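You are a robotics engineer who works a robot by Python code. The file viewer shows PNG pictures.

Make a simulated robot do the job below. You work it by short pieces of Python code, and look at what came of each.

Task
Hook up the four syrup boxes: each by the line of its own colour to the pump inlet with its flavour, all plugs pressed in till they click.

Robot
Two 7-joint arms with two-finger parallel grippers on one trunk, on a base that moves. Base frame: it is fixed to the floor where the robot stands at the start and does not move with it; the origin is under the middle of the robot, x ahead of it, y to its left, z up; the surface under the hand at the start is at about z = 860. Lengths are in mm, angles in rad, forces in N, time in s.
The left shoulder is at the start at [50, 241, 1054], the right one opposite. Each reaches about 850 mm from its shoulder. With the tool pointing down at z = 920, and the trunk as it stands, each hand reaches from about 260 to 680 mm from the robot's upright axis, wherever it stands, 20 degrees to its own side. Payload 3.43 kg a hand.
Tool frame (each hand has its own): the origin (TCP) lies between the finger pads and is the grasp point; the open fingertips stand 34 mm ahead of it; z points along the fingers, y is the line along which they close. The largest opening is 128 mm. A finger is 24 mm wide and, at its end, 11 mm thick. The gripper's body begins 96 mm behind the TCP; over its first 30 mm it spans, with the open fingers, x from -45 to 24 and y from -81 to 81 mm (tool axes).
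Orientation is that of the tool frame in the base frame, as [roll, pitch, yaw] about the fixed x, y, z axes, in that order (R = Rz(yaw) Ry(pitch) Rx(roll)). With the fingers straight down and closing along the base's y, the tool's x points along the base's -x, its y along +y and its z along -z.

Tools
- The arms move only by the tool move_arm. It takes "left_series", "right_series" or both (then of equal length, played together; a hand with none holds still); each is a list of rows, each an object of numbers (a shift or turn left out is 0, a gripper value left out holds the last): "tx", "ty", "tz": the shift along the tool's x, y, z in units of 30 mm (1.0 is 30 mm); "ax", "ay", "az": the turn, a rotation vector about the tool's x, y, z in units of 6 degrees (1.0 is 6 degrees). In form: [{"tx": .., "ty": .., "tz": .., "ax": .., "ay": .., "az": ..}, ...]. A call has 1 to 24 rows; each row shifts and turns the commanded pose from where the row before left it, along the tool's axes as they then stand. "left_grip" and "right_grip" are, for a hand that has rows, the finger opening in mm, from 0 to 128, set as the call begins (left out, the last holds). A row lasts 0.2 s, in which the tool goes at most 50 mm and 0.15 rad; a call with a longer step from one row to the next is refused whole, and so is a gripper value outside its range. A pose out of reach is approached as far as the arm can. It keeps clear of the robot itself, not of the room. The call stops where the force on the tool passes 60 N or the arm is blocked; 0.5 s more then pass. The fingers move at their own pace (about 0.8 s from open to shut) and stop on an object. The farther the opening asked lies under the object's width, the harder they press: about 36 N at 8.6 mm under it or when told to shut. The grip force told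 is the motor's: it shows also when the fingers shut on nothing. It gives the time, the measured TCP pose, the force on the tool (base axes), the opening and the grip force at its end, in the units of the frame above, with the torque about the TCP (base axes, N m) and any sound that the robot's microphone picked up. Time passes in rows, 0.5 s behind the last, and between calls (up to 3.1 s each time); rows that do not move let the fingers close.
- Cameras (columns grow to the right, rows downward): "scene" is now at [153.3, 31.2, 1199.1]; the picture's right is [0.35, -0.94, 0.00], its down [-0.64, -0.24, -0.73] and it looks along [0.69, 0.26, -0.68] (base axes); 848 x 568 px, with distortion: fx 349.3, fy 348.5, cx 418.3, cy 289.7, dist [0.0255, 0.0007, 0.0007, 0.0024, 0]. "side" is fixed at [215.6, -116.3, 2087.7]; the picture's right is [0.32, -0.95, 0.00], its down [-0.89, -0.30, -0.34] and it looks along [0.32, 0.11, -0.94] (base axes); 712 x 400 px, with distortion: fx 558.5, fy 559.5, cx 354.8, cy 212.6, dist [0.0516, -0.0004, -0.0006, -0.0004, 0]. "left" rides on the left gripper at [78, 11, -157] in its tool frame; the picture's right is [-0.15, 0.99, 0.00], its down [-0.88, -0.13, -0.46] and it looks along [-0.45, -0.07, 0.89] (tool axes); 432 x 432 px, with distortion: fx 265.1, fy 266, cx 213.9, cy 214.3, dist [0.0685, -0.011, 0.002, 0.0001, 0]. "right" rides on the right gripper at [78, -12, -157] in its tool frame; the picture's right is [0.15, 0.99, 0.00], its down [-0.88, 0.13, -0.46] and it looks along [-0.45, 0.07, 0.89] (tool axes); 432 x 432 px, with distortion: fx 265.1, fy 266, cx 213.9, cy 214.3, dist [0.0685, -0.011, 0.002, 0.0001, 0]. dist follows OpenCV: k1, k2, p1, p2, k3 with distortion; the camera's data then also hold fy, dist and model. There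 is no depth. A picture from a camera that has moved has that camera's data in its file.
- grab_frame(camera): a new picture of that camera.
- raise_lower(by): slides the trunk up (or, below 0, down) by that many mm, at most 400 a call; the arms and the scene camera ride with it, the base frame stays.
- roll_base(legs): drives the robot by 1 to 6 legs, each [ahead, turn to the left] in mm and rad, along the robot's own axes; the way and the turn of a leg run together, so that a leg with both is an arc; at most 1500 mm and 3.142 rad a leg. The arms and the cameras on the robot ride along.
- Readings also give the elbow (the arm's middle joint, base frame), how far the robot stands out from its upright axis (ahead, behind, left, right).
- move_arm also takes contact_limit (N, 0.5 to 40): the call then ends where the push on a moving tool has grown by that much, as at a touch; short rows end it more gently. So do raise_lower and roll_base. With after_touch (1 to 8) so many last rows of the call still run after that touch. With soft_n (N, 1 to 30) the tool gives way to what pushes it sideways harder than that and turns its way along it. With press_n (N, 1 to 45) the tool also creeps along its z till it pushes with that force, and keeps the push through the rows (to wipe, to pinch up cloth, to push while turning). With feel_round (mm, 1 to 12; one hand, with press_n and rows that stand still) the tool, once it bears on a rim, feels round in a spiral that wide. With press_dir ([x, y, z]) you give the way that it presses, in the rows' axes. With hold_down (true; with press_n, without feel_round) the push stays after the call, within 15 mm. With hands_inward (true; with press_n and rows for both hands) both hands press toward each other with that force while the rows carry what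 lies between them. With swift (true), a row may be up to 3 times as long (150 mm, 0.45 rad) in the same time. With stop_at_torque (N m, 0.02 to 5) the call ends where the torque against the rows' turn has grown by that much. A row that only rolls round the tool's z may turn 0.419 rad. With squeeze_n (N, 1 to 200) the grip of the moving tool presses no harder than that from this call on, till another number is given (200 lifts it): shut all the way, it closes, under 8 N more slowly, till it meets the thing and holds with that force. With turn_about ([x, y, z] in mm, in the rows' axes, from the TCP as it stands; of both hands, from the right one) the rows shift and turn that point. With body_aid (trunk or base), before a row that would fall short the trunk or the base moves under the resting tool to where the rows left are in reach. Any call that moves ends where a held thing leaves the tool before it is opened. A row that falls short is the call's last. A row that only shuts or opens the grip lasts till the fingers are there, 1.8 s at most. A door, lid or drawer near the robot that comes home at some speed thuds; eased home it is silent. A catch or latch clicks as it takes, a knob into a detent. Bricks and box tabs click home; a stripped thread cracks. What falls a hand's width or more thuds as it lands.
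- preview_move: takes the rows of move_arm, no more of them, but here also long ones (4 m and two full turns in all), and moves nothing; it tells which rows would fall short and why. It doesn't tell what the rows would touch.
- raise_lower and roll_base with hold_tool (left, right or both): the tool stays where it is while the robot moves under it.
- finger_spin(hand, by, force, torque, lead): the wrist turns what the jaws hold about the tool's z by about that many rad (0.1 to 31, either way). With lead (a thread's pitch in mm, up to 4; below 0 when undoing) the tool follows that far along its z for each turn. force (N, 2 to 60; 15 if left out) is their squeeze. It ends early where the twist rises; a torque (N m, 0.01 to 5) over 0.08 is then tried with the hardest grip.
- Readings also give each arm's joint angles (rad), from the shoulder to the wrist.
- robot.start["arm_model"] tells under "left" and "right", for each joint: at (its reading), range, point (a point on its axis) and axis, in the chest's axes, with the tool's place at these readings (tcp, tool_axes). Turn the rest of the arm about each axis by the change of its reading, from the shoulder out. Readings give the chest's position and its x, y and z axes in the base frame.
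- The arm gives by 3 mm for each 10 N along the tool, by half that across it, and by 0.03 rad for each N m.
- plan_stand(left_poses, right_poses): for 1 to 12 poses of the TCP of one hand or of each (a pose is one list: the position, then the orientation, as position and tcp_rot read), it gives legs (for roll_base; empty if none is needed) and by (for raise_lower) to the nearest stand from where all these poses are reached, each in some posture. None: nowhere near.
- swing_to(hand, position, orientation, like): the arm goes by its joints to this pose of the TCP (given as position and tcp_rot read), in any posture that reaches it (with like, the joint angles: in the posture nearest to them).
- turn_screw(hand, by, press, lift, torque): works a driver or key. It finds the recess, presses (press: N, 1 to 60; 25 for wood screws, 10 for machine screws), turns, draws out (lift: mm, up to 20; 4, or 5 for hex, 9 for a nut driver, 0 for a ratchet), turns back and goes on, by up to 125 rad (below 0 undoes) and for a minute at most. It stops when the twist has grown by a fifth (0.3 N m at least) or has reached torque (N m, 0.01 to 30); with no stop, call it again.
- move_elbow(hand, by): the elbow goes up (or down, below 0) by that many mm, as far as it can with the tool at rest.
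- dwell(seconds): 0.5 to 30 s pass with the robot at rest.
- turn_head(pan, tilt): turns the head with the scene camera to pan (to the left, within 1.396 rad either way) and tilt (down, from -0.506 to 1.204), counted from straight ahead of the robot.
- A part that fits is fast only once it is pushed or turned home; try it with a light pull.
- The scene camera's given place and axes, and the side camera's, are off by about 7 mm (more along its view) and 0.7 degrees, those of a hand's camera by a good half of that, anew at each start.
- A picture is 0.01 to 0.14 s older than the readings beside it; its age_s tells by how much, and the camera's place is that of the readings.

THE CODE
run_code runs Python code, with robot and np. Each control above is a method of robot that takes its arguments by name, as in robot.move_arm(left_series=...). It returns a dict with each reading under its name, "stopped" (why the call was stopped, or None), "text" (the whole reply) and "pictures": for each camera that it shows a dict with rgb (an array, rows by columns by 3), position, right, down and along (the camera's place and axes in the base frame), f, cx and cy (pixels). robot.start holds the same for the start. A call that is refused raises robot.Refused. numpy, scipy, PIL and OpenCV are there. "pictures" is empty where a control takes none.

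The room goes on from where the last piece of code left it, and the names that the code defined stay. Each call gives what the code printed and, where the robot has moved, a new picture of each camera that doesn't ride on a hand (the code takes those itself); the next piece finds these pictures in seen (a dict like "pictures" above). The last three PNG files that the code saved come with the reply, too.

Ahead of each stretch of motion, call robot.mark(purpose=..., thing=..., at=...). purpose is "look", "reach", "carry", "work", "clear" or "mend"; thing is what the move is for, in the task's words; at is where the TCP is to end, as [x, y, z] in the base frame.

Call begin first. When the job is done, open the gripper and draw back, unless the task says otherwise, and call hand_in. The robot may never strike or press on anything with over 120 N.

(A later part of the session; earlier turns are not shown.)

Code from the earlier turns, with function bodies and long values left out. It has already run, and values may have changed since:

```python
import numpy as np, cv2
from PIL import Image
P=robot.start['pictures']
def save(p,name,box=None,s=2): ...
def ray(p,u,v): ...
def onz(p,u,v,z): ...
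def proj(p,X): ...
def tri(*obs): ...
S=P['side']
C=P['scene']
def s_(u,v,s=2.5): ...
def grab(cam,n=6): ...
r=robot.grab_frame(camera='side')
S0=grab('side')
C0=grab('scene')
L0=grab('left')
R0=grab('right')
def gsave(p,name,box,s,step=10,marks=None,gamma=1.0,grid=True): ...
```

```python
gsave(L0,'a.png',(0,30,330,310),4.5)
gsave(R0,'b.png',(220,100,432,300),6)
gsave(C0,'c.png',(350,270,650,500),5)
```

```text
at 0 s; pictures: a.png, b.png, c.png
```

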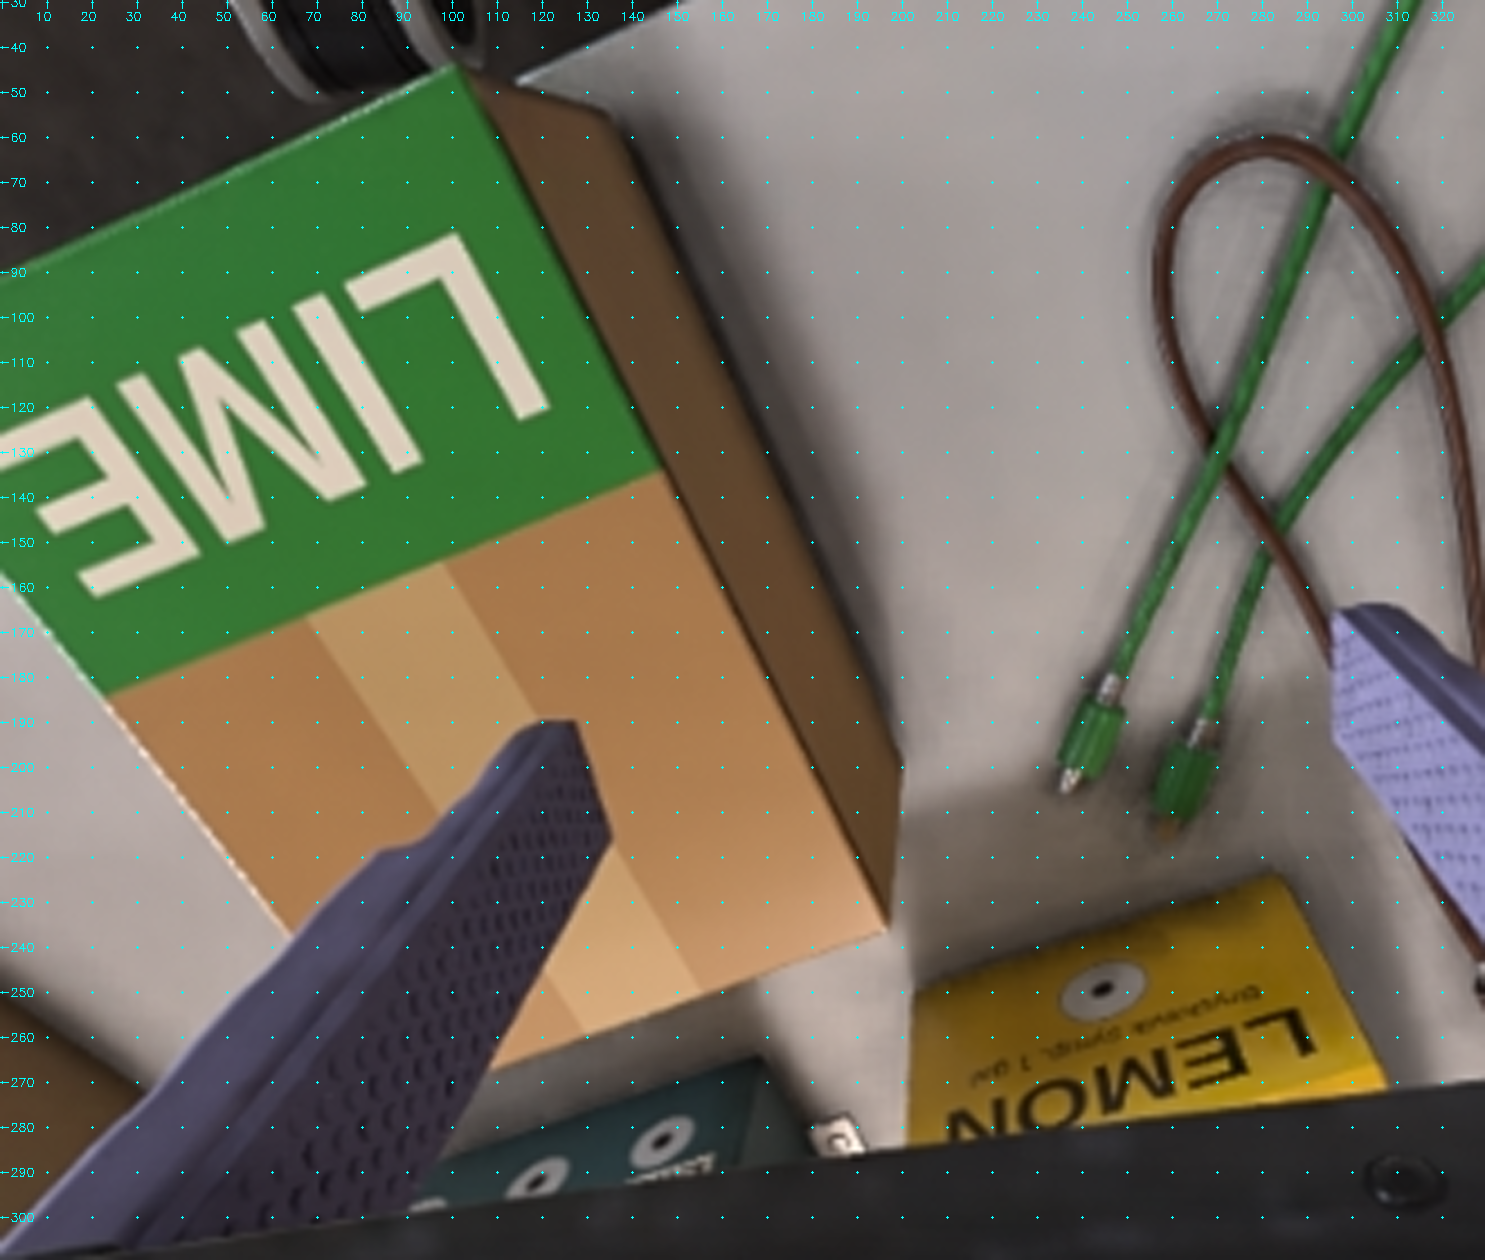

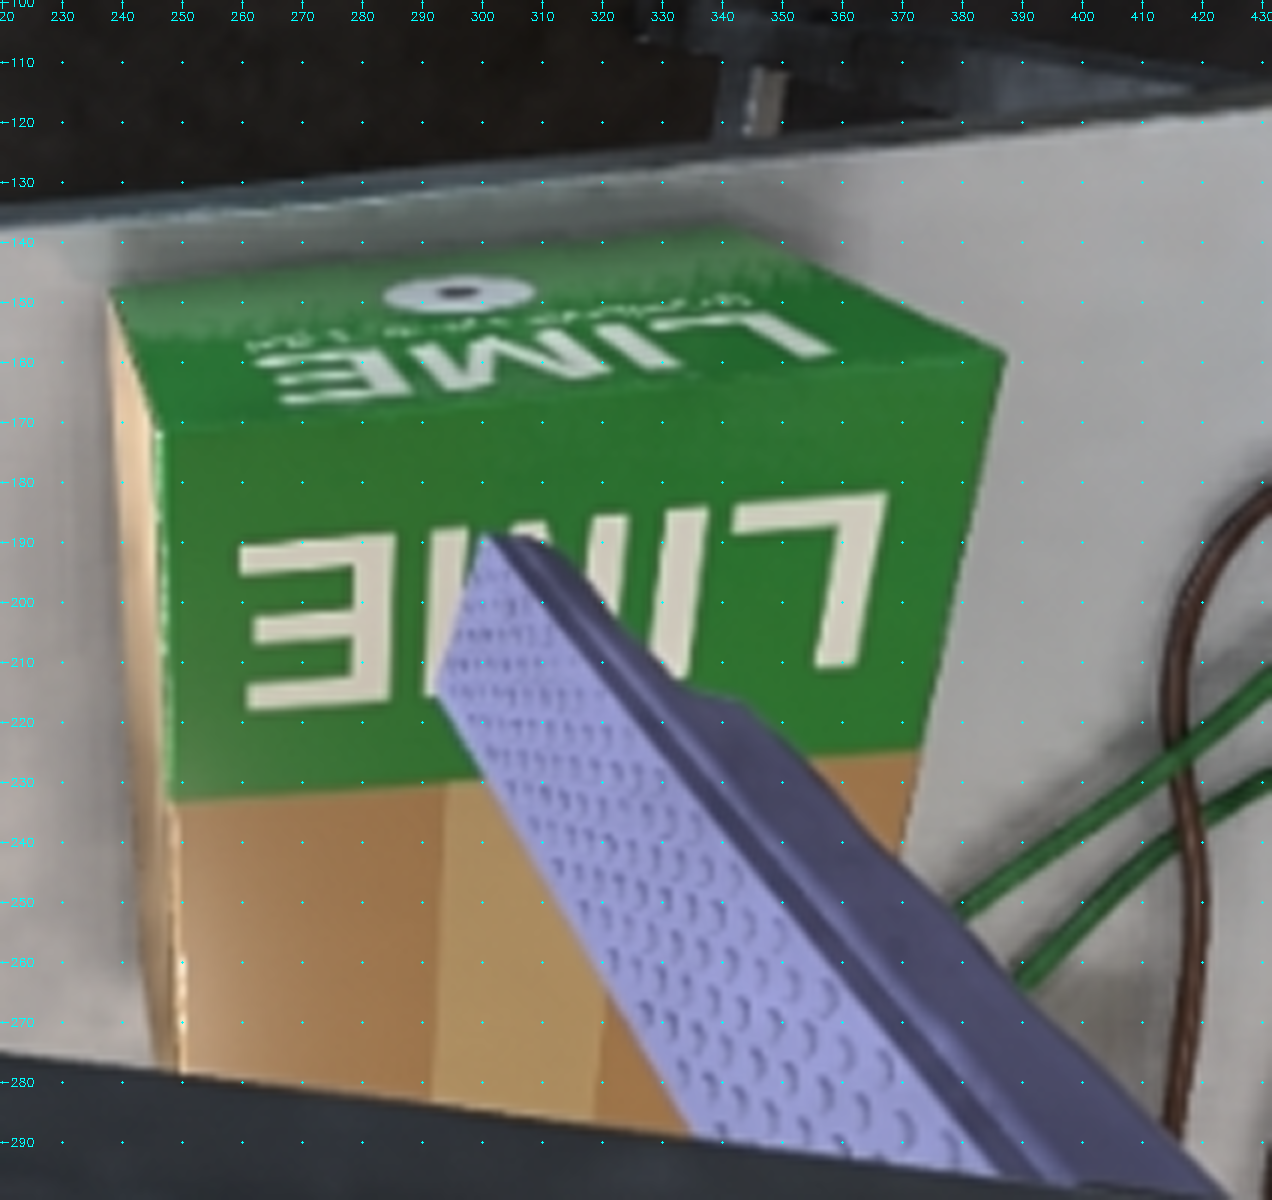

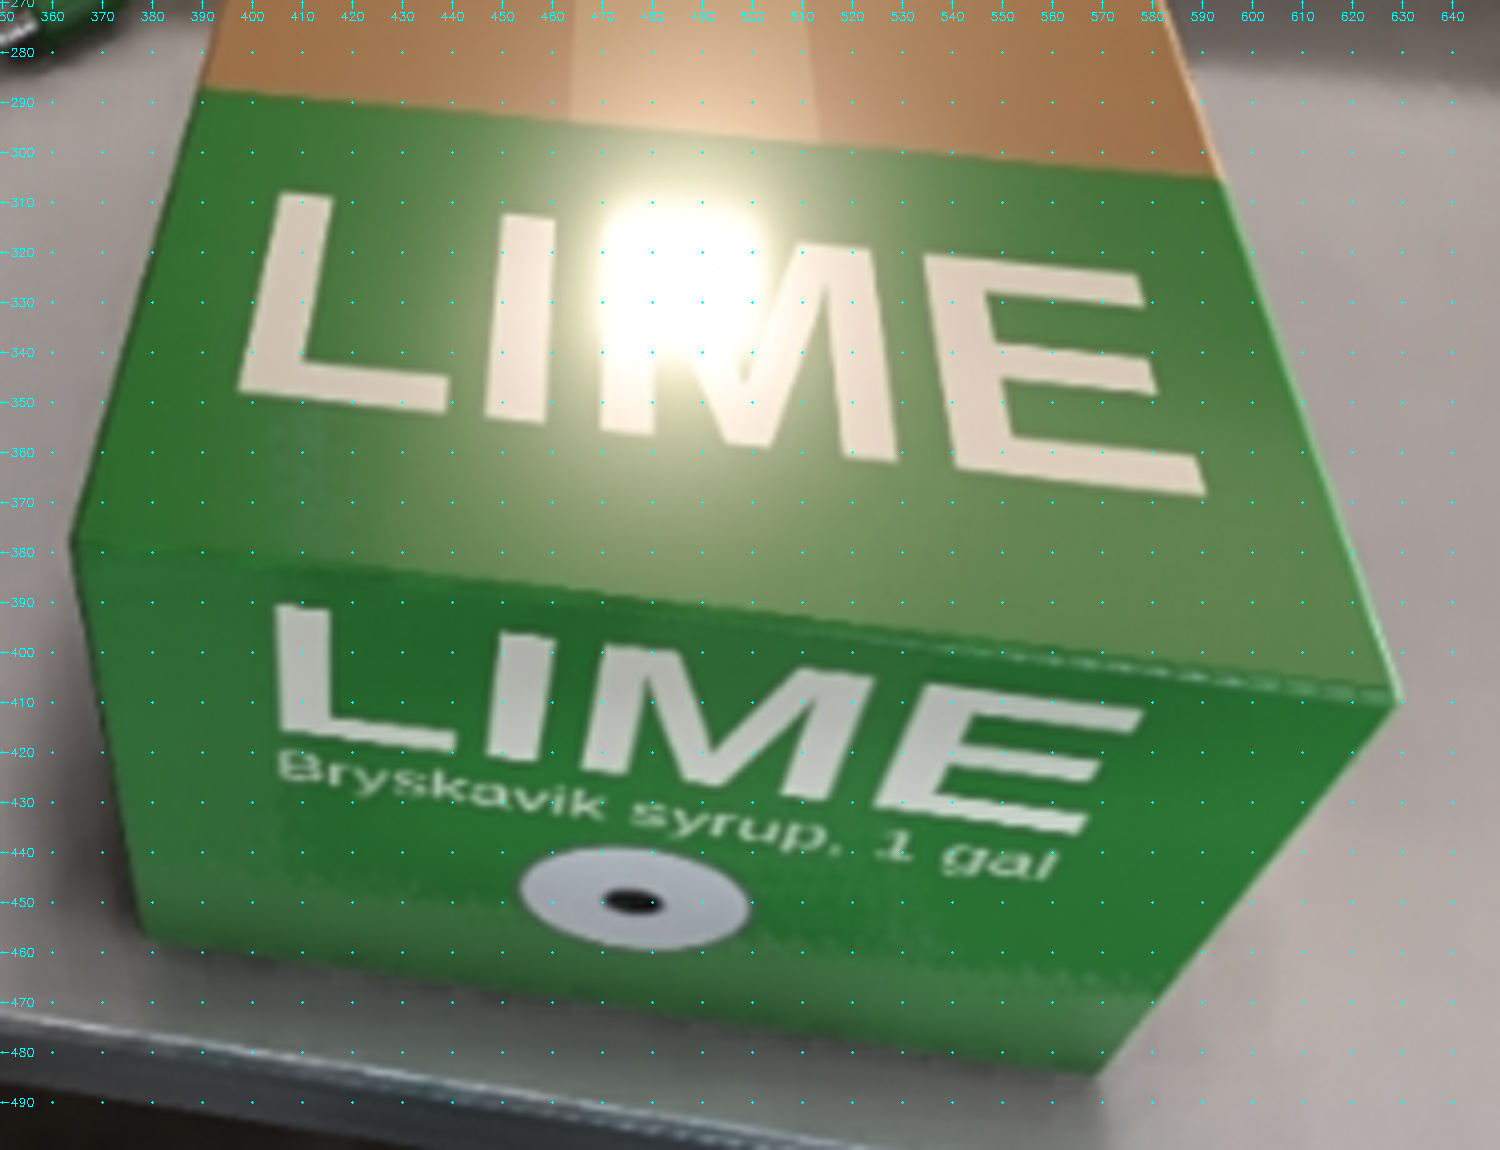

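```python
from scipy.optimize import least_squares
from scipy.spatial.transform import Rotation as Rot
def Rm(rpy): return Rot.from_euler('xyz',rpy).as_matrix()
def rz(a): return Rot.from_euler('z',a).as_matrix()
def pproj(p,X,off=None):
    B=np.stack([p['right'],p['down'],p['along']],1).astype(float)
    Xc=(np.atleast_2d(X)-p['position'])@B
    if off is not None: Xc=(Xc-off[:3])@Rot.from_rotvec(off[3:]/1000).as_matrix()
    x=Xc[:,0]/Xc[:,2];y=Xc[:,1]/Xc[:,2];k1,k2,p1,p2,k3=p['dist'];r2=x*x+y*y;g=1+k1*r2+k2*r2*r2
    return np.stack([p['f']*(x*g+2*p1*x*y+p2*(r2+2*x*x))+p['cx'],p['fy']*(y*g+p1*(r2+2*y*y)+2*p2*x*y)+p['cy']],1)
def corr(p,off):
    B=np.stack([p['right'],p['down'],p['along']],1).astype(float)
    q=dict(p);q['position']=p['position']+B@off[:3];B2=B@Rot.from_rotvec(off[3:]/1000).as_matrix()
    q['right'],q['down'],q['along']=B2.T;return q
par=dict(z0=[865.],box=[165.,230,140,85,45],lime=[275.,20,14],lemon=[577.,227,14],cherry=[420.,-380,33],cola=[480.,-620,14],pump=[648.,-50,13],pd=[58.,45,250,110,110],
  side=[0.]*6,scene=[0.]*6,left=[0.]*6,right=[0.]*6,fing=[12.,64,34])
par={k:np.array(v,float) for k,v in par.items()}
prior={'side':(np.zeros(6),np.array([4,4,8,8,8,8.])),'scene':(np.zeros(6),np.array([4,4,8,8,8,8.])),'left':(np.zeros(6),np.array([2.3,2.3,4,4.5,4.5,4.5])),'right':(np.zeros(6),np.array([2.3,2.3,4,4.5,4.5,4.5])),
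 'z0':(np.array([860.]),np.array([10.])),'fing':(np.array([12.,64,34]),np.array([1.5,.7,1.]))}
def point(q,n):
    if n[0]=='free': return q[n[1]]
    if n[0]=='tab': return np.r_[q[n[1]],q['z0']]
    if n[0]=='fing':
        _,pos,R,sx,sy,w=n; return pos+R@np.array([sx*q['fing'][0],sy*(q['fing'][1]-64+w/2),q['fing'][2]])
    o=q[n[0]];R=rz(np.radians(o[2]));O=np.array([o[0],o[1],q['z0'][0]])
    if n[0]=='pump':
        sp,hs,W,D,H=q['pd']
        if n[1]=='h': return O+R@np.array([0,(1.5-n[2])*sp,hs])
        return O+R@np.array([n[1]*D,n[2]*W/2,n[3]*H])
    W,D,H,Ld,hs=q['box']
    if n[1]=='h': return O+R@np.array([0,0,hs])
    return O+R@np.array([Ld if n[1]=='l' else n[1]*D,n[2]*W/2,n[3]*H])
OBS=[]
def add(cam,p,n,u,v,sg=.8): OBS.append((cam,p,n,u,v,sg))
def z_(box,s,x,y): return (x+.5)/s-.5+box[0],(y+.5)/s-.5+box[1]
def addz(cam,p,box,s,items,sg=.8):
    for n,x,y in items: add(cam,p,n,*z_(box,s,x,y),sg)
addz('side',S0,(170,70),5,[(('lemon',1,1,1),323,83),(('lemon',1,-1,1),697,116),(('lemon',0,1,1),229,567),(('lemon',0,-1,1),627,603),(('lemon','l',1,1),266,374),(('lemon','l',-1,1),651,409),(('lemon',0,1,0),290,676),(('lemon',0,-1,0),647,710),(('lemon','h'),456,658),
 (('pump','h',0),896,690),(('pump','h',1),1028,702),(('pump','h',2),1161,714),(('pump','h',3),1294,726),(('pump',1,1,1),835,383),(('pump',1,-1,1),1413,432),(('pump',0,1,1),806,622),(('pump',0,-1,1),1403,676),(('pump',0,1,0),815,712),(('pump',0,-1,0),1366,762),
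 (('lime',1,1,1),494,828),(('lime',1,-1,1),906,865),(('free','g1'),349,766),(('free','g2'),410,833)])
addz('side',S0,(420,180),5,[(('cherry',1,1,1),138,209),(('cherry',1,-1,1),533,123),(('cherry',0,1,1),303,775),(('cherry',0,-1,1),729,687),(('cherry',0,1,0),243,820),(('cherry',1,1,0),95,297),(('cherry','l',1,1),237,551),(('cherry','l',-1,1),649,462),
 (('cola',1,1,1),832,114),(('cola',1,-1,1),1260,147),(('cola',0,1,1),870,683),(('cola',0,-1,1),1331,730),(('cola',0,1,0),752,738),(('cola',1,1,0),727,219),(('cola','l',1,1),853,459),(('cola','l',-1,1),1301,499),(('cola','h'),1000,744)])
addz('side',S0,(0,0),2.5,[(('lime',0,1,1),627,886),(('lime','l',1,1),645,769),(('tab','NL'),232,884),(('tab','FL'),396,246),(('tab','FR'),1607,349)])
addz('scene',C0,(320,100),4.5,[(('lemon',1,1,1),236,44),(('lemon',1,-1,1),637,63),(('lemon',0,1,1),66,268),(('lemon',0,-1,1),598,303),(('lemon','l',1,1),142,168),(('lemon','l',-1,1),616,192),(('lemon',0,1,0),119,611),(('lemon','h'),337,527),
 (('pump','h',2),1305,589),(('pump','h',3),1504,603),(('pump',1,1,1),826,232),(('pump',0,1,1),836,372),(('lime',1,1,1),420,465),(('lime',1,-1,1),1098,508),(('free','g1'),188,661),(('free','g2'),255,737)])
addz('scene',C0,(350,270),5,[(('lime','l',1,1),199,86),(('lime','l',-1,1),1223,179),(('lime',0,1,1),69,541),(('lime',0,-1,1),1404,700),(('lime',0,1,0),143,935),(('lime',0,-1,0),1098,1079),(('lime','h'),634,901)])
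addz('scene',C0,(0,0),2,[(('tab','NL'),28,857),(('tab','FL'),572,327),(('cherry',1,1,0),1349,553)])
addz('left',L0,(0,30),4.5,[(('lime',0,1,1),457,61),(('lime','l',1,1),665,470),(('lime','l',-1,1),103,696),(('lime',1,1,1),889,929),(('lime',0,1,0),609,112),(('lime',1,1,0),903,760),(('lemon',0,1,0),1282,873),(('lemon',0,-1,0),913,994),(('lemon','h'),1103,989),(('pump','h',0),662,1141),(('pump','h',1),538,1182),(('pump',0,1,0),760,1054),(('free','g1'),1167,831),(('free','g2'),1070,780)])
addz('right',R0,(220,100),6,[(('lime',0,1,1),1008,353),(('lime',0,-1,1),156,429),(('lime',0,-1,0),107,290),(('lime',0,1,0),735,226),(('lime','h'),459,293),(('lime','l',1,1),921,750),(('lime','l',-1,1),169,803)])
st=robot.start
pl,Rl=np.array(st['left_position']),Rm(st['left_tcp_rot']);pr,Rr=np.array(st['right_position']),Rm(st['right_tcp_rot'])
addz('left',L0,(0,30),4.5,[(('fing',pl,Rl,1,-1,128),576,720),(('fing',pl,Rl,-1,-1,128),612,836),(('fing',pl,Rl,1,1,128),1333,610),(('fing',pl,Rl,-1,1,128),1333,741)])
addz('right',R0,(220,100),6,[(('fing',pr,Rr,1,1,128),484,533),(('fing',pr,Rr,-1,1,128),436,690)])
addz('right',R0,(0,0),2.5,[(('fing',pr,Rr,1,-1,128),343,415),(('fing',pr,Rr,-1,-1,128),343,482)])
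par.update(g1=np.array([520.,250,875]),g2=np.array([495.,215,875]),NL=np.array([166.,443]),FL=np.array([764.,577]),FR=np.array([1000.,-600]))
def fit(verbose=True):
    keys=list(par);sz=[len(par[k]) for k in keys];ix=np.cumsum([0]+sz)
    un=lambda x:{k:x[ix[i]:ix[i+1]] for i,k in enumerate(keys)}
    def res(x):
        q=un(x);r=[(pproj(p,point(q,n),q[c])[0]-(u,v))/sg for c,p,n,u,v,sg in OBS]
        r+=[(q[k]-m)/s for k,(m,s) in prior.items()]
        return np.concatenate(r)
    s=least_squares(res,np.concatenate([par[k] for k in keys]),loss='soft_l1',f_scale=2)
    par.update({k:v.copy() for k,v in un(s.x).items()})
    sd=un(np.sqrt(np.diag(np.linalg.pinv(s.jac.T@s.jac))))
    if verbose:
        for k in keys: print(k,par[k],'+-',sd[k])
    rr=s.fun[:2*len(OBS)].reshape(-1,2);print('rms',np.sqrt((rr**2).mean()))
    for o,r in zip(OBS,rr):
        if np.abs(r).max()>2: print(o[0],o[2][:1] if o[2][0]=='fing' else o[2],r*o[5])
fit()
```

```text
z0 [858.7] +- [2.3]
box [169.  238.1 128.3  91.   42.7] +- [0.7 1.  0.9 0.5 1.1]
lime [288.9  31.6  13.1] +- [0.9 0.7 0.2]
lemon [594.3 235.7  12.7] +- [1.8 1.2 0.3]
cherry [ 485.5 -366.4   30.4] +- [2.1 2.1 0.3]
cola [ 565.2 -573.8   13.2] +- [2.8 3.  0.3]
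pump [663.1 -45.7  12.8] +- [2.1 1.3 0.3]
pd [ 59.9  42.4 257.6 116.5 107.7] +- [0.6 1.2 1.6 1.7 1.3]
side [-1.5 -1.1  8.4  8.4 -0.3  1.3] +- [3.  3.2 4.2 2.7 2.5 3.3]
scene [ 0.6  2.3 10.7 -1.1 -0.5 -0.1] +- [1.  1.4 1.8 1.6 2.7 2.4]
left [ 1.   1.3 -1.3  5.   6.3 -0.4] +- [0.9 0.8 1.9 3.1 3.7 2.5]
right [-0.3 -1.6 -6.   0.8 -2.   1.4] +- [0.9 0.9 2.  3.4 3.5 2.8]
fing [11.4 64.  34. ] +- [0.3 0.6 0.9]
g1 [539.4 269.6 874.1] +- [2.5 1.7 3.4]
g2 [517.1 233.8 866.9] +- [2.4 1.5 3.4]
NL [175.5 453.8] +- [1.6 2.5]
FL [785.2 592.2] +- [3.6 3.2]
FR [1047.3 -570.7] +- [4.9 4.2]
rms 0.47624871919967005
at 0 s; pictures: none, as the robot has not moved
```

```python
def cc(p,cam): return corr(p,par[cam])
def topview(p,z,xr=(100,1100),yr=(-780,620),s=1.1):
    ys=np.arange(yr[1],yr[0],-1/s);xs=np.arange(xr[1],xr[0],-1/s)
    Y,X=np.meshgrid(ys,xs);uv=pproj(p,np.stack([X.ravel(),Y.ravel(),np.full(X.size,z)],1)).astype(np.float32)
    im=cv2.remap(p['rgb'],uv[:,0].reshape(X.shape),uv[:,1].reshape(X.shape),cv2.INTER_CUBIC)
    f=lambda x,y:(int(round((yr[1]-y)*s)),int(round((xr[1]-x)*s)))
    return im,f
def drawmap(p,name,z=863,xr=(100,1100),yr=(-780,620),s=1.1,step=100,pts=()):
    im,f=topview(p,z,xr,yr,s)
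    for x in range(-(-xr[0]//step)*step,xr[1],step):
        cv2.putText(im,str(x),(2,f(x,0)[1]+4),0,.45,(0,255,255),1)
        for y in range(-(-yr[0]//step)*step,yr[1],step): cv2.drawMarker(im,f(x,y),(0,255,255),cv2.MARKER_CROSS,7,1)
    for y in range(-(-yr[0]//step)*step,yr[1],step): cv2.putText(im,str(y),(f(0,y)[0]-14,14),0,.45,(0,255,255),1)
    for b in('lime','lemon','cherry','cola','pump'):
        c=[f(*point(par,(b,i,j,0))[:2]) for i,j in((0,1),(1,1),(1,-1),(0,-1))];cv2.polylines(im,[np.array(c)],True,(255,0,255),1)
    for q in pts: cv2.drawMarker(im,f(q[0],q[1]),(255,0,0),cv2.MARKER_TILTED_CROSS,8,1)
    Image.fromarray(im).save(name)
Sc=cc(S0,'side');drawmap(Sc,'a.png')
def plen(pts,s,box=(0,0),p=None):
    Q=np.array([onz(p or Sc,*z_(box,s,*a),863) for a in pts]);return np.linalg.norm(np.diff(Q,axis=0),axis=1).sum(),Q[0],Q[-1]
print('yellow',plen([(1122,268),(950,268),(800,243),(600,193),(420,163),(290,172),(200,210),(174,265),(200,335),(300,390),(450,405),(700,398),(1128,378)],8,(440,110)))
print('red',plen([(1168,620),(1020,618),(850,592),(650,532),(480,483),(340,465),(220,478),(145,517),(122,570),(150,640),(250,702),(400,730),(700,738),(1165,732)],8,(440,110)))
print('brown',plen([(467,442),(468,500),(440,610),(424,690),(428,750),(448,782),(470,786),(498,768),(512,725),(508,640),(511,520),(509,438)],2.5))
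print('green',plen([(572,586),(530,630),(495,665),(400,707),(320,750),(288,790),(284,815),(300,835),(340,830),(400,795),(470,730),(540,665),(598,620)],2.5))
for n,b,a in [('y1',(1165,262),(1270,255)),('y2',(1172,374),(1275,368)),('r1',(1207,618),(1313,612)),('r2',(1207,733),(1313,733))]:
    B=onz(Sc,*z_((440,110),8,*b),870);A=onz(Sc,*z_((440,110),8,*a),870);print(n,(A+B)/2,np.linalg.norm(A-B),np.degrees(np.arctan2(*(A-B)[1::-1])))
for b in('lime','lemon','cherry','cola'): print(b,point(par,(b,'h')))
for i in range(4): print(i,point(par,('pump','h',i)))
```

```text
yellow (np.float64(608.7262066089547), array([ 988.9, -430. ,  863. ]), array([ 953.1, -438.5,  863. ]))
red (np.float64(647.3939899324201), array([ 878.9, -464. ,  863. ]), array([ 843.7, -469.5,  863. ]))
brown (np.float64(694.480234415434), array([609.6, 437.1, 863. ]), array([625.9, 401.3, 863. ]))
green (np.float64(656.2309868172886), array([508. , 287.4, 863. ]), array([485.4, 252.5, 863. ]))
y1 [ 996.3 -454.4  870. ] 31.337488424644082 -67.76906960244072
y2 [ 959.8 -462.8  870. ] 30.396740391796605 -68.2688930806778
r1 [ 884.9 -486.7  870. ] 30.630849468728865 -68.2969082411025
r2 [ 848.2 -493.1  870. ] 30.010878701048572 -71.76966553717365
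lime [288.9  31.6 901.4]
lemon [594.3 235.7 901.4]
cherry [ 485.5 -366.4  901.4]
cola [ 565.2 -573.8  901.4]
0 [643.2  41.9 901.2]
1 [656.4 -16.5 901.2]
2 [669.7 -74.9 901.2]
3 [ 683.  -133.4  901.2]
at 0 s; pictures: a.png
```

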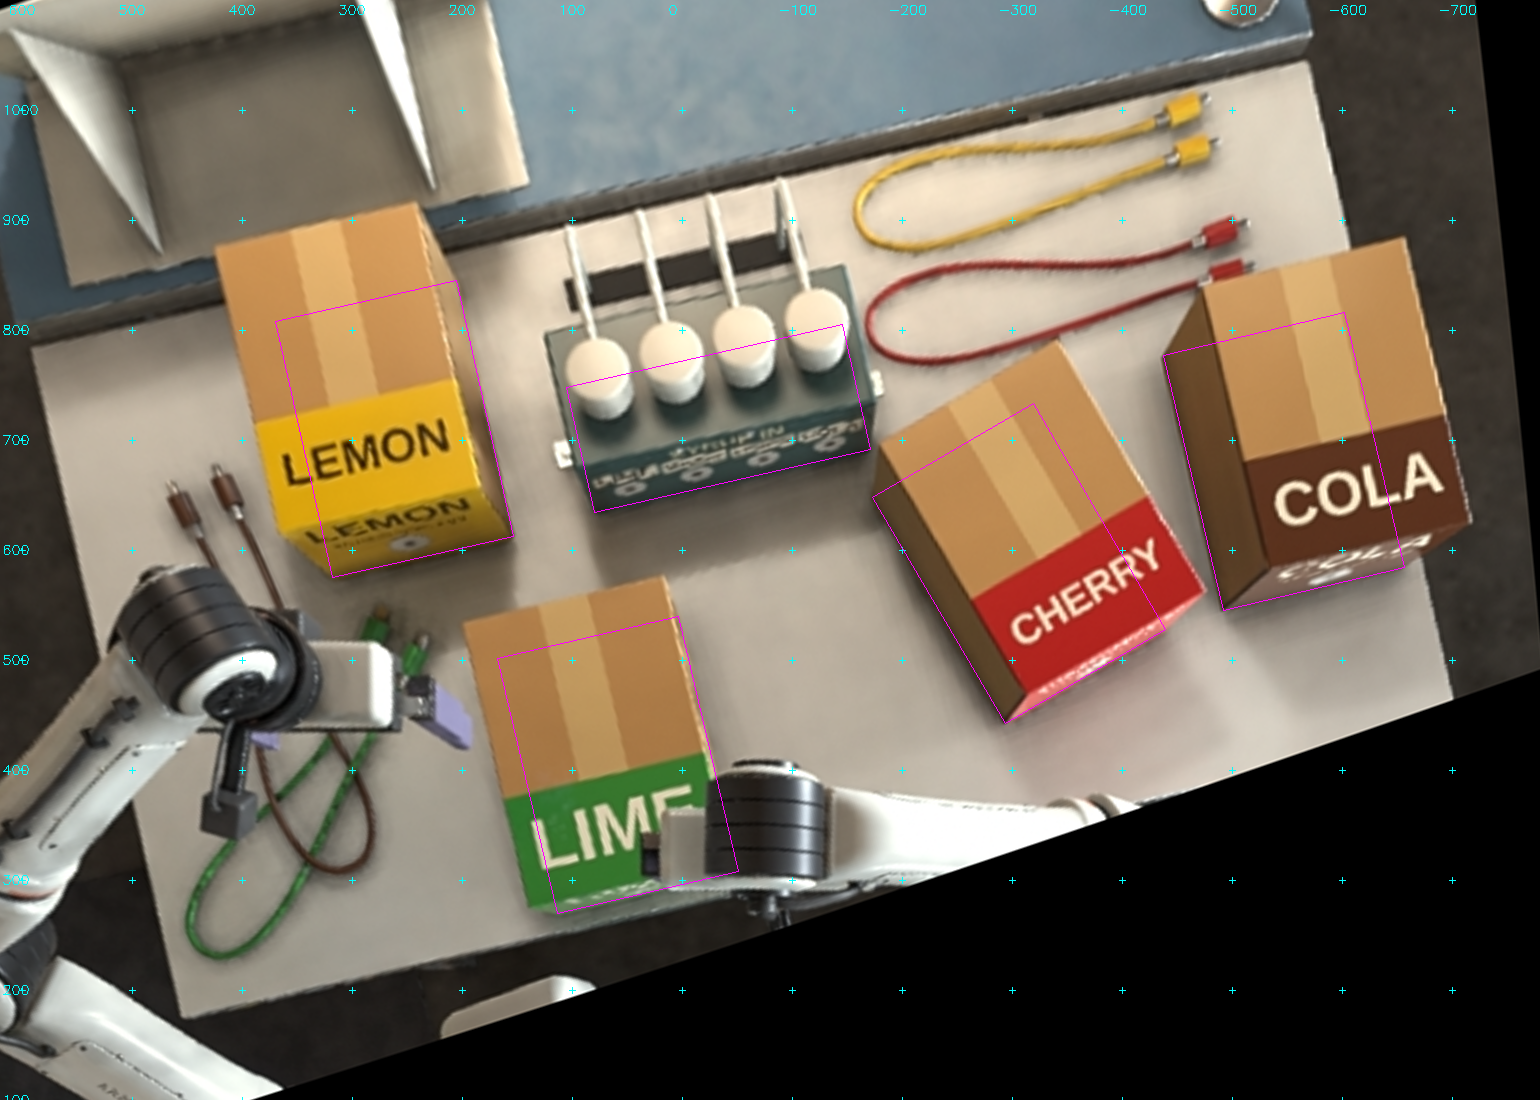

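```python
TH=np.radians(12.9);NL=par['NL'].copy()
U0=NL@np.array([np.cos(TH),np.sin(TH)])
def T2B(u,v,z=None):
    x=(u+U0)*np.cos(TH)-v*np.sin(TH);y=(u+U0)*np.sin(TH)+v*np.cos(TH)
    return np.array([x,y] if z is None else [x,y,z])
def B2T(p):
    q=np.array(p,float).copy();q[0]=p[0]*np.cos(TH)+p[1]*np.sin(TH)-U0;q[1]=-p[0]*np.sin(TH)+p[1]*np.cos(TH);return q
Rc=cc(R0,'right');Cc=cc(C0,'scene');Lc=cc(L0,'left')
gsave(R0,'a.png',(0,0,432,170),4,step=20,gamma=.5)
gsave(C0,'b.png',(0,380,848,568),2,step=20,gamma=.5)
gsave(S0,'c.png',(0,0,712,400),2,step=20,gamma=.5)
print(robot.plan_stand.__doc__, [a for a in dir(robot) if not a.startswith('_')])
```

```text
None ['Refused', 'start']
at 0 s; pictures: a.png, b.png, c.png
```

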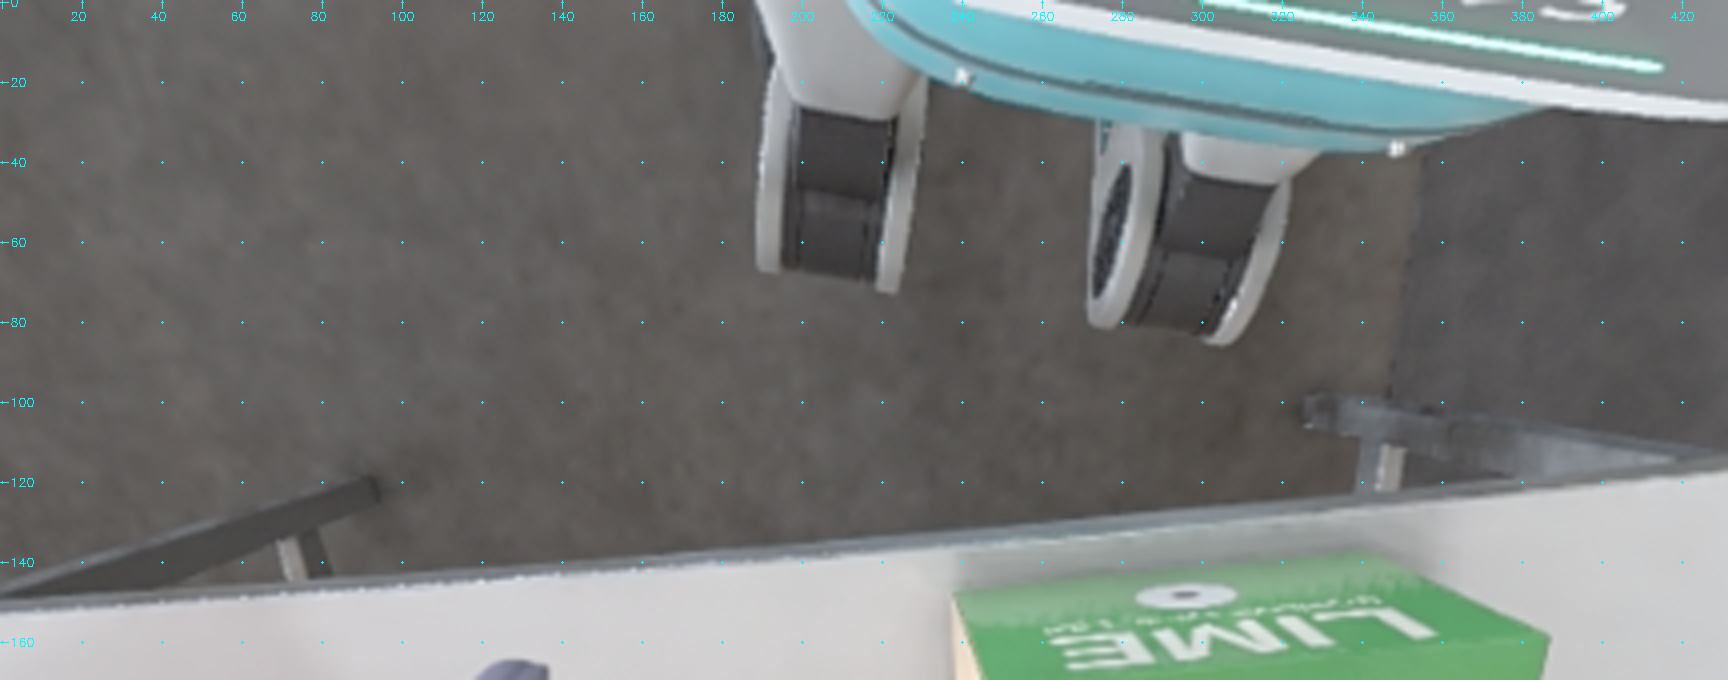

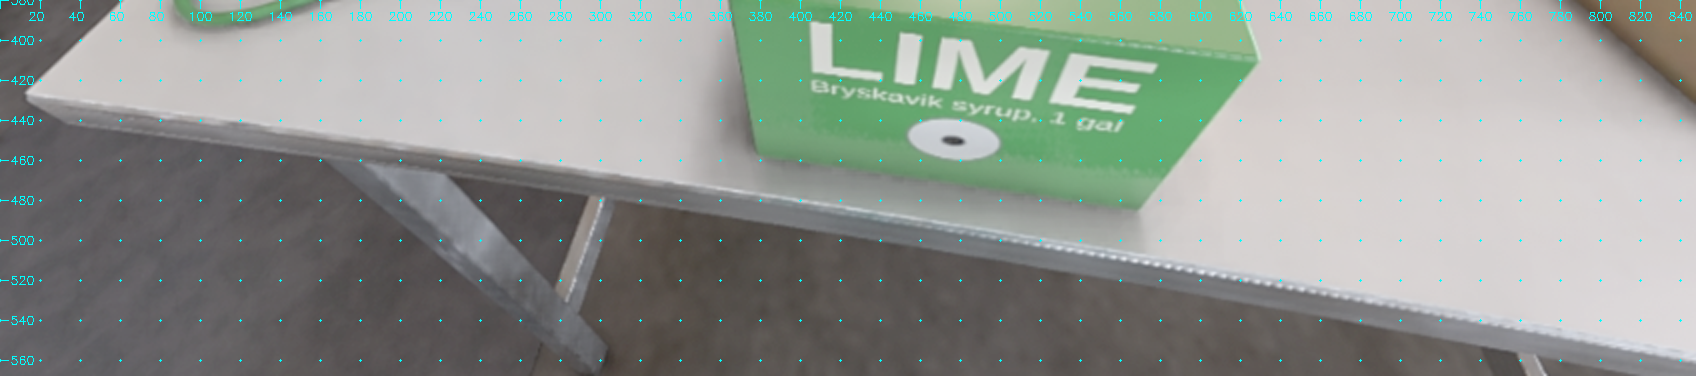

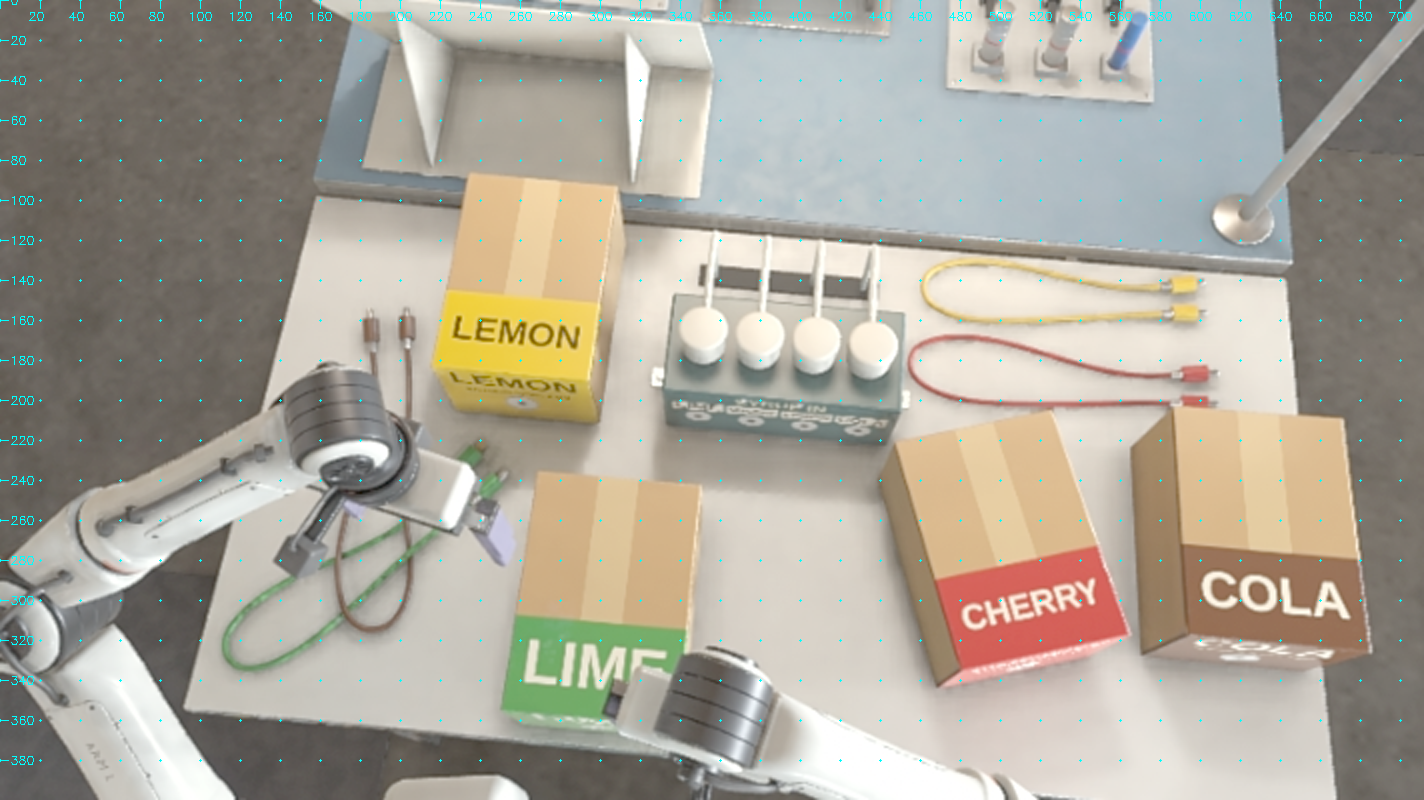

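```python
print('footL',B2T(onz(Rc,326,103,0)),B2T(onz(Cc,300,560,0)),'footR',B2T(onz(Rc,94,122,0)))
for z in(0,130,260): print('wheels',z,onz(Rc,189,66,z),onz(Rc,223,72,z),onz(Rc,272,80,z),onz(Rc,308,85,z))
print(tri((Rc,189,66),(Lc,*s_(165,128))),tri((Rc,306,85),(Lc,*s_(470,25))))
print('pole',B2T(onz(Sc,621,110,880)),'blue edge',B2T(onz(Sc,600,128,880)))
AM=robot.start['arm_model']
def fk(h,q):
    m=AM[h];R=np.eye(3);t=np.zeros(3);pts=[];axs=[]
    for i in range(7):
        p=np.array(m['point'][i]);a=np.array(m['axis'][i]);a=a/np.linalg.norm(a)
        pts.append(R@p+t);axs.append(R@a)
        Ri=Rot.from_rotvec(a*(q[i]-m['at'][i])).as_matrix();t=R@(p-Ri@p)+t;R=R@Ri
    return R@np.array(m['tcp'])+t,R@np.array(m['tool_axes']).T,np.array(pts),np.array(axs)
def ik(h,p,R,q0,it=60):
    q=np.array(q0,float);rg=np.array(AM[h]['range'])
    for k in range(it):
        x,Rx,pts,axs=fk(h,q);e=np.r_[(p-x)/300,Rot.from_matrix(R@Rx.T).as_rotvec()]
        if np.linalg.norm(e)<1e-4:break
        J=np.vstack([np.cross(axs,x-pts).T/300,axs.T])
        w=np.ones(7)
        for _ in range(3):
            Jw=J*w;dq=w*(Jw.T@np.linalg.solve(Jw@Jw.T+1e-3*np.eye(6),e))
            bad=((q<=rg[:,0]+.02)&(dq<0))|((q>=rg[:,1]-.02)&(dq>0))
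            if not bad.any():break
            w[bad]=0
        dq*=min(1,.3/max(1e-9,np.abs(dq).max()));q=np.clip(q+dq,rg[:,0]+.02,rg[:,1]-.02)
    return q,np.linalg.norm(e[:3])*300+np.linalg.norm(e[3:])*200
for h in('left','right'):
    x,R,pts,_=fk(h,AM[h]['at']);print(np.linalg.norm(pts[3]-pts[1]),np.linalg.norm(pts[5]-pts[3]),np.linalg.norm(x-pts[5]))
    print(np.linalg.norm(fk(h,[1,1,0,.04,0,0,0])[2][5]-pts[1]))
for n,b,a in [('b1',(80,503),(77,440)),('b2',(170,495),(167,436))]:
    B=onz(Sc,*z_((170,70),5,*b),870);A=onz(Sc,*z_((170,70),5,*a),870);print(n,B2T((A+B)/2),np.linalg.norm(A-B),np.degrees(np.arctan2(*(A-B)[1::-1])-TH))
for n,b,a in [('g1',(522,365),(483,495)),('g2',(362,290),(310,410))]:
    B=onz(Lc,*z_((200,150),8,*b),870);A=onz(Lc,*z_((200,150),8,*a),870);print(n,(A+B)/2,B2T((A+B)/2),np.linalg.norm(A-B),np.degrees(np.arctan2(*(A-B)[1::-1])-TH))
for n,b,a in [('g1',(680,715),(790,632)),('g2',(780,835),(900,765))]:
    B=onz(Cc,*z_((260,170),8,*b),870);A=onz(Cc,*z_((260,170),8,*a),870);print(n,(A+B)/2,B2T((A+B)/2),np.linalg.norm(A-B),np.degrees(np.arctan2(*(A-B)[1::-1])-TH))
```

```text
footL [ 57.4 341.4   0. ] [ 52. 343.   0.] footR [  53.8 -719.6    0. ]
wheels 0 [ 188.5 -216.8    0. ] [188.8 -70.3   0. ] [188.8 145.2   0. ] [186.8 304.7   0. ]
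wheels 130 [ 190.8 -205.6  130. ] [191.2 -73.6 130. ] [191.1 120.4 130. ] [189.3 264.1 130. ]
wheels 260 [ 193.2 -194.4  260. ] [193.5 -77.  260. ] [193.5  95.6 260. ] [191.9 223.4 260. ]
(array([ 195.9, -182.1,  403.4]), [0.1, 0.1]) (array([177.5, 168.5, 448. ]), [20.8, 20.8])
pole [ 684.8 -734.4  880. ] blue edge [ 631.  -682.3  880. ]
310.6398074941459 300.63141885039227 236.00016949146456
610.6391006070799
310.6160330697693 300.61746456252337 236.0000211864397
610.5951549802851
b1 [448.5 296.6 870. ] 33.267801393769005 13.704325685330106
b2 [455.8 255.  870. ] 31.201557881676873 13.260026364391447
g1 [521.6 277.4 870. ] [298. 154. 870.] 32.461151722937764 -31.831361278362397
g2 [496.9 242.4 870. ] [266.2 125.3 870. ] 30.101158951486827 -40.63335678499337
g1 [522.2 277.4 870. ] [298.6 153.8 870. ] 31.241234307943245 -25.700488600211553
g2 [495.3 241.5 870. ] [264.4 124.9 870. ] 27.651771806611226 -36.690206246883925
at 0 s; pictures: none, as the robot has not moved
```

```python
def toolR(psi,th,roll=0):
    # psi: plug heading (base, rad); th: lean back; roll>0: hand leans to the plug's left
    a=np.array([np.cos(psi),np.sin(psi),0]);ez=np.array([0,0,1.]);y=np.cross(ez,a)
    R=np.stack([-a*np.cos(th)-ez*np.sin(th),y,a*np.sin(th)-ez*np.cos(th)],1)
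    return Rot.from_rotvec(-a*roll).as_matrix()@R
CG=np.array([-3.,0,27.6]);TL=np.radians(15)
def tpose(u,v,z,hd,th=TL,roll=0,c=CG):
    R=toolR(np.radians(hd)+TH,th,np.radians(roll));return T2B(u,v,z)-R@c,R
def inchest(p,R,stand,dz):
    u,v,h=stand;Rb=rz(np.radians(h)+TH);return Rb.T@(p-T2B(u,v,1052.8+dz)),Rb.T@R
def chain(h,seq,q=None):
    q=np.array(AM[h]['at']) if q is None else q
    for n,stand,dz,pose in seq:
        p,R=inchest(*pose,stand,dz);p0,R0_=fk(h,q)[:2];rv=Rot.from_matrix(R0_.T@R).as_rotvec()
        for s in np.linspace(0,1,15)[1:]: q,e=ik(h,p0+(p-p0)*s,R0_@Rot.from_rotvec(rv*s).as_matrix(),q)
        pts=fk(h,q)[2]
        print(f'{n:12s} err {e:5.1f} q',np.array2string(q,precision=2),'tcp',p,'reach',round(np.linalg.norm(p-R[:,2]*236-pts[1])),'elb',pts[3])
    return q
s0=(-272,0,-12.9);s1=(-399,29,-12.9);s2=(-262,-110,-45);s3=(-250,-440,-45);s4=(-250,-440,60);s5=(-250,-440,0);s6=(-250,-440,88)
chain('left',[('g2',s0,0,tpose(265,125,870,-38)),('limebox',s1,90,tpose(-20,-33,901,0)),('g1',s2,90,tpose(298,154,870,-28)),('lime in',s2,90,tpose(352,-101,901,0)),('b1',s2,90,tpose(448,297,870,13)),('cola in',s2,90,tpose(352,-281,901,0,roll=10)),('b2',s2,90,tpose(456,255,870,13)),('colabox',s3,90,tpose(140,-685,901,0))])
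chain('right',[('park',s4,90,tpose(200,-440,1080,0)),('r1',s4,90,tpose(483,-671,870,-81)),('cherry in',s4,90,tpose(352,-161,901,0)),('r2',s4,90,tpose(446,-669,870,-84)),('cherrybox',s5,90,tpose(108,-469,901,17.5)),('y2',s4,90,tpose(561,-664,870,-81)),('lemon in',s4,90,tpose(352,-221,901,0)),('y1',s4,90,tpose(598,-664,870,-81)),('lemonbox',s6,90,tpose(348,98,901,0))]);
```

```text
g2           err   0.0 q [ 1.95  0.99 -1.82  1.89  1.68 -1.34  0.45] tcp [ 486.4  246.  -156.9] reach 389 elb [224.4 490.   64.4]
limebox      err   0.0 q [ 1.89  0.24 -1.82  2.05  1.54 -1.39  2.02] tcp [ 373.5   21.9 -215.9] reach 352 elb [341.4 296.8  92.1]
g1           err   0.0 q [ 2.42  2.44 -1.86  2.12  1.16 -1.87 -0.05] tcp [ 199.7  579.7 -246.9] reach 334 elb [ -94.6  455.6 -172. ]
lime in      err   0.0 q [ 2.46  1.31 -2.54  2.01  1.45 -1.35  1.42] tcp [ 420.7  433.4 -215.9] reach 360 elb [120.  537.7  60.4]
b1           err   0.0 q [ 2.49  2.06 -1.95  1.33  0.98 -1.65  0.26] tcp [ 208.9  781.3 -246.9] reach 505 elb [ -23.1  523.1 -107.8]
cola in      err   0.0 q [ 2.17  0.81 -2.38  1.73  1.65 -1.01  1.62] tcp [ 544.8  309.3 -216.3] reach 427 elb [243.3 456.1 113.6]
b2           err   0.0 q [ 2.49  2.03 -2.04  1.4   1.03 -1.63  0.39] tcp [ 244.3  757.3 -246.9] reach 492 elb [ -16.   527.4 -100.9]
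colabox      err   0.0 q [ 2.09  0.28 -2.12  1.86  1.75 -1.25  2.21] tcp [ 441.9   95.4 -215.9] reach 397 elb [317.6 311.3 141.2]
park         err  51.2 q [ 2.95  1.33 -2.17  2.44 -1.04  1.99 -1.05] tcp [ 220.  -381.   -36.9] reach 252 elb [  78.7 -538.2   86.5]
r1           err   0.0 q [ 1.67  1.9  -1.69  1.38 -1.84  1.64 -1.2 ] tcp [ 174.3 -744.  -246.9] reach 495 elb [ -29.9 -541.2  -10.7]
cherry in    err   0.0 q [ 1.67  0.93 -1.67  1.55 -1.77  1.57 -1.47] tcp [ 537.6 -373.2 -215.9] reach 464 elb [ 250.8 -477.5   17.6]
r2           err   0.0 q [ 1.68  1.99 -1.68  1.56 -1.84  1.69 -1.07] tcp [ 157.8 -711.4 -246.9] reach 462 elb [ -57.2 -532.4  -14.2]
cherrybox    err   0.0 q [ 2.27  0.23 -2.13  2.22 -1.48  0.89 -1.59] tcp [ 348.4  -32.  -215.9] reach 307 elb [ 291.7 -294.4  187.7]
y2           err   0.0 q [ 2.58  1.63 -2.55  0.86 -1.89  1.6  -1.43] tcp [ 219.3 -808.  -246.9] reach 571 elb [  60.  -551.3  -15.2]
lemon in     err   0.0 q [ 2.23  0.98 -2.42  1.76 -1.53  1.27 -1.43] tcp [ 485.6 -403.2 -215.9] reach 420 elb [ 204.7 -490.5  101.8]
y1           err   0.0 q [ 1.84  1.29 -2.5   0.34 -1.17  1.4  -1.68] tcp [ 237.8 -840.1 -246.9] reach 608 elb [ 147.2 -536.     9.9]
lemonbox     err   0.0 q [ 1.93  0.81 -2.36  0.85 -1.3   1.33 -1.66] tcp [ 558.2 -568.8 -215.9] reach 572 elb [ 264.5 -456.2   64.9]
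at 0 s; pictures: none, as the robot has not moved
```

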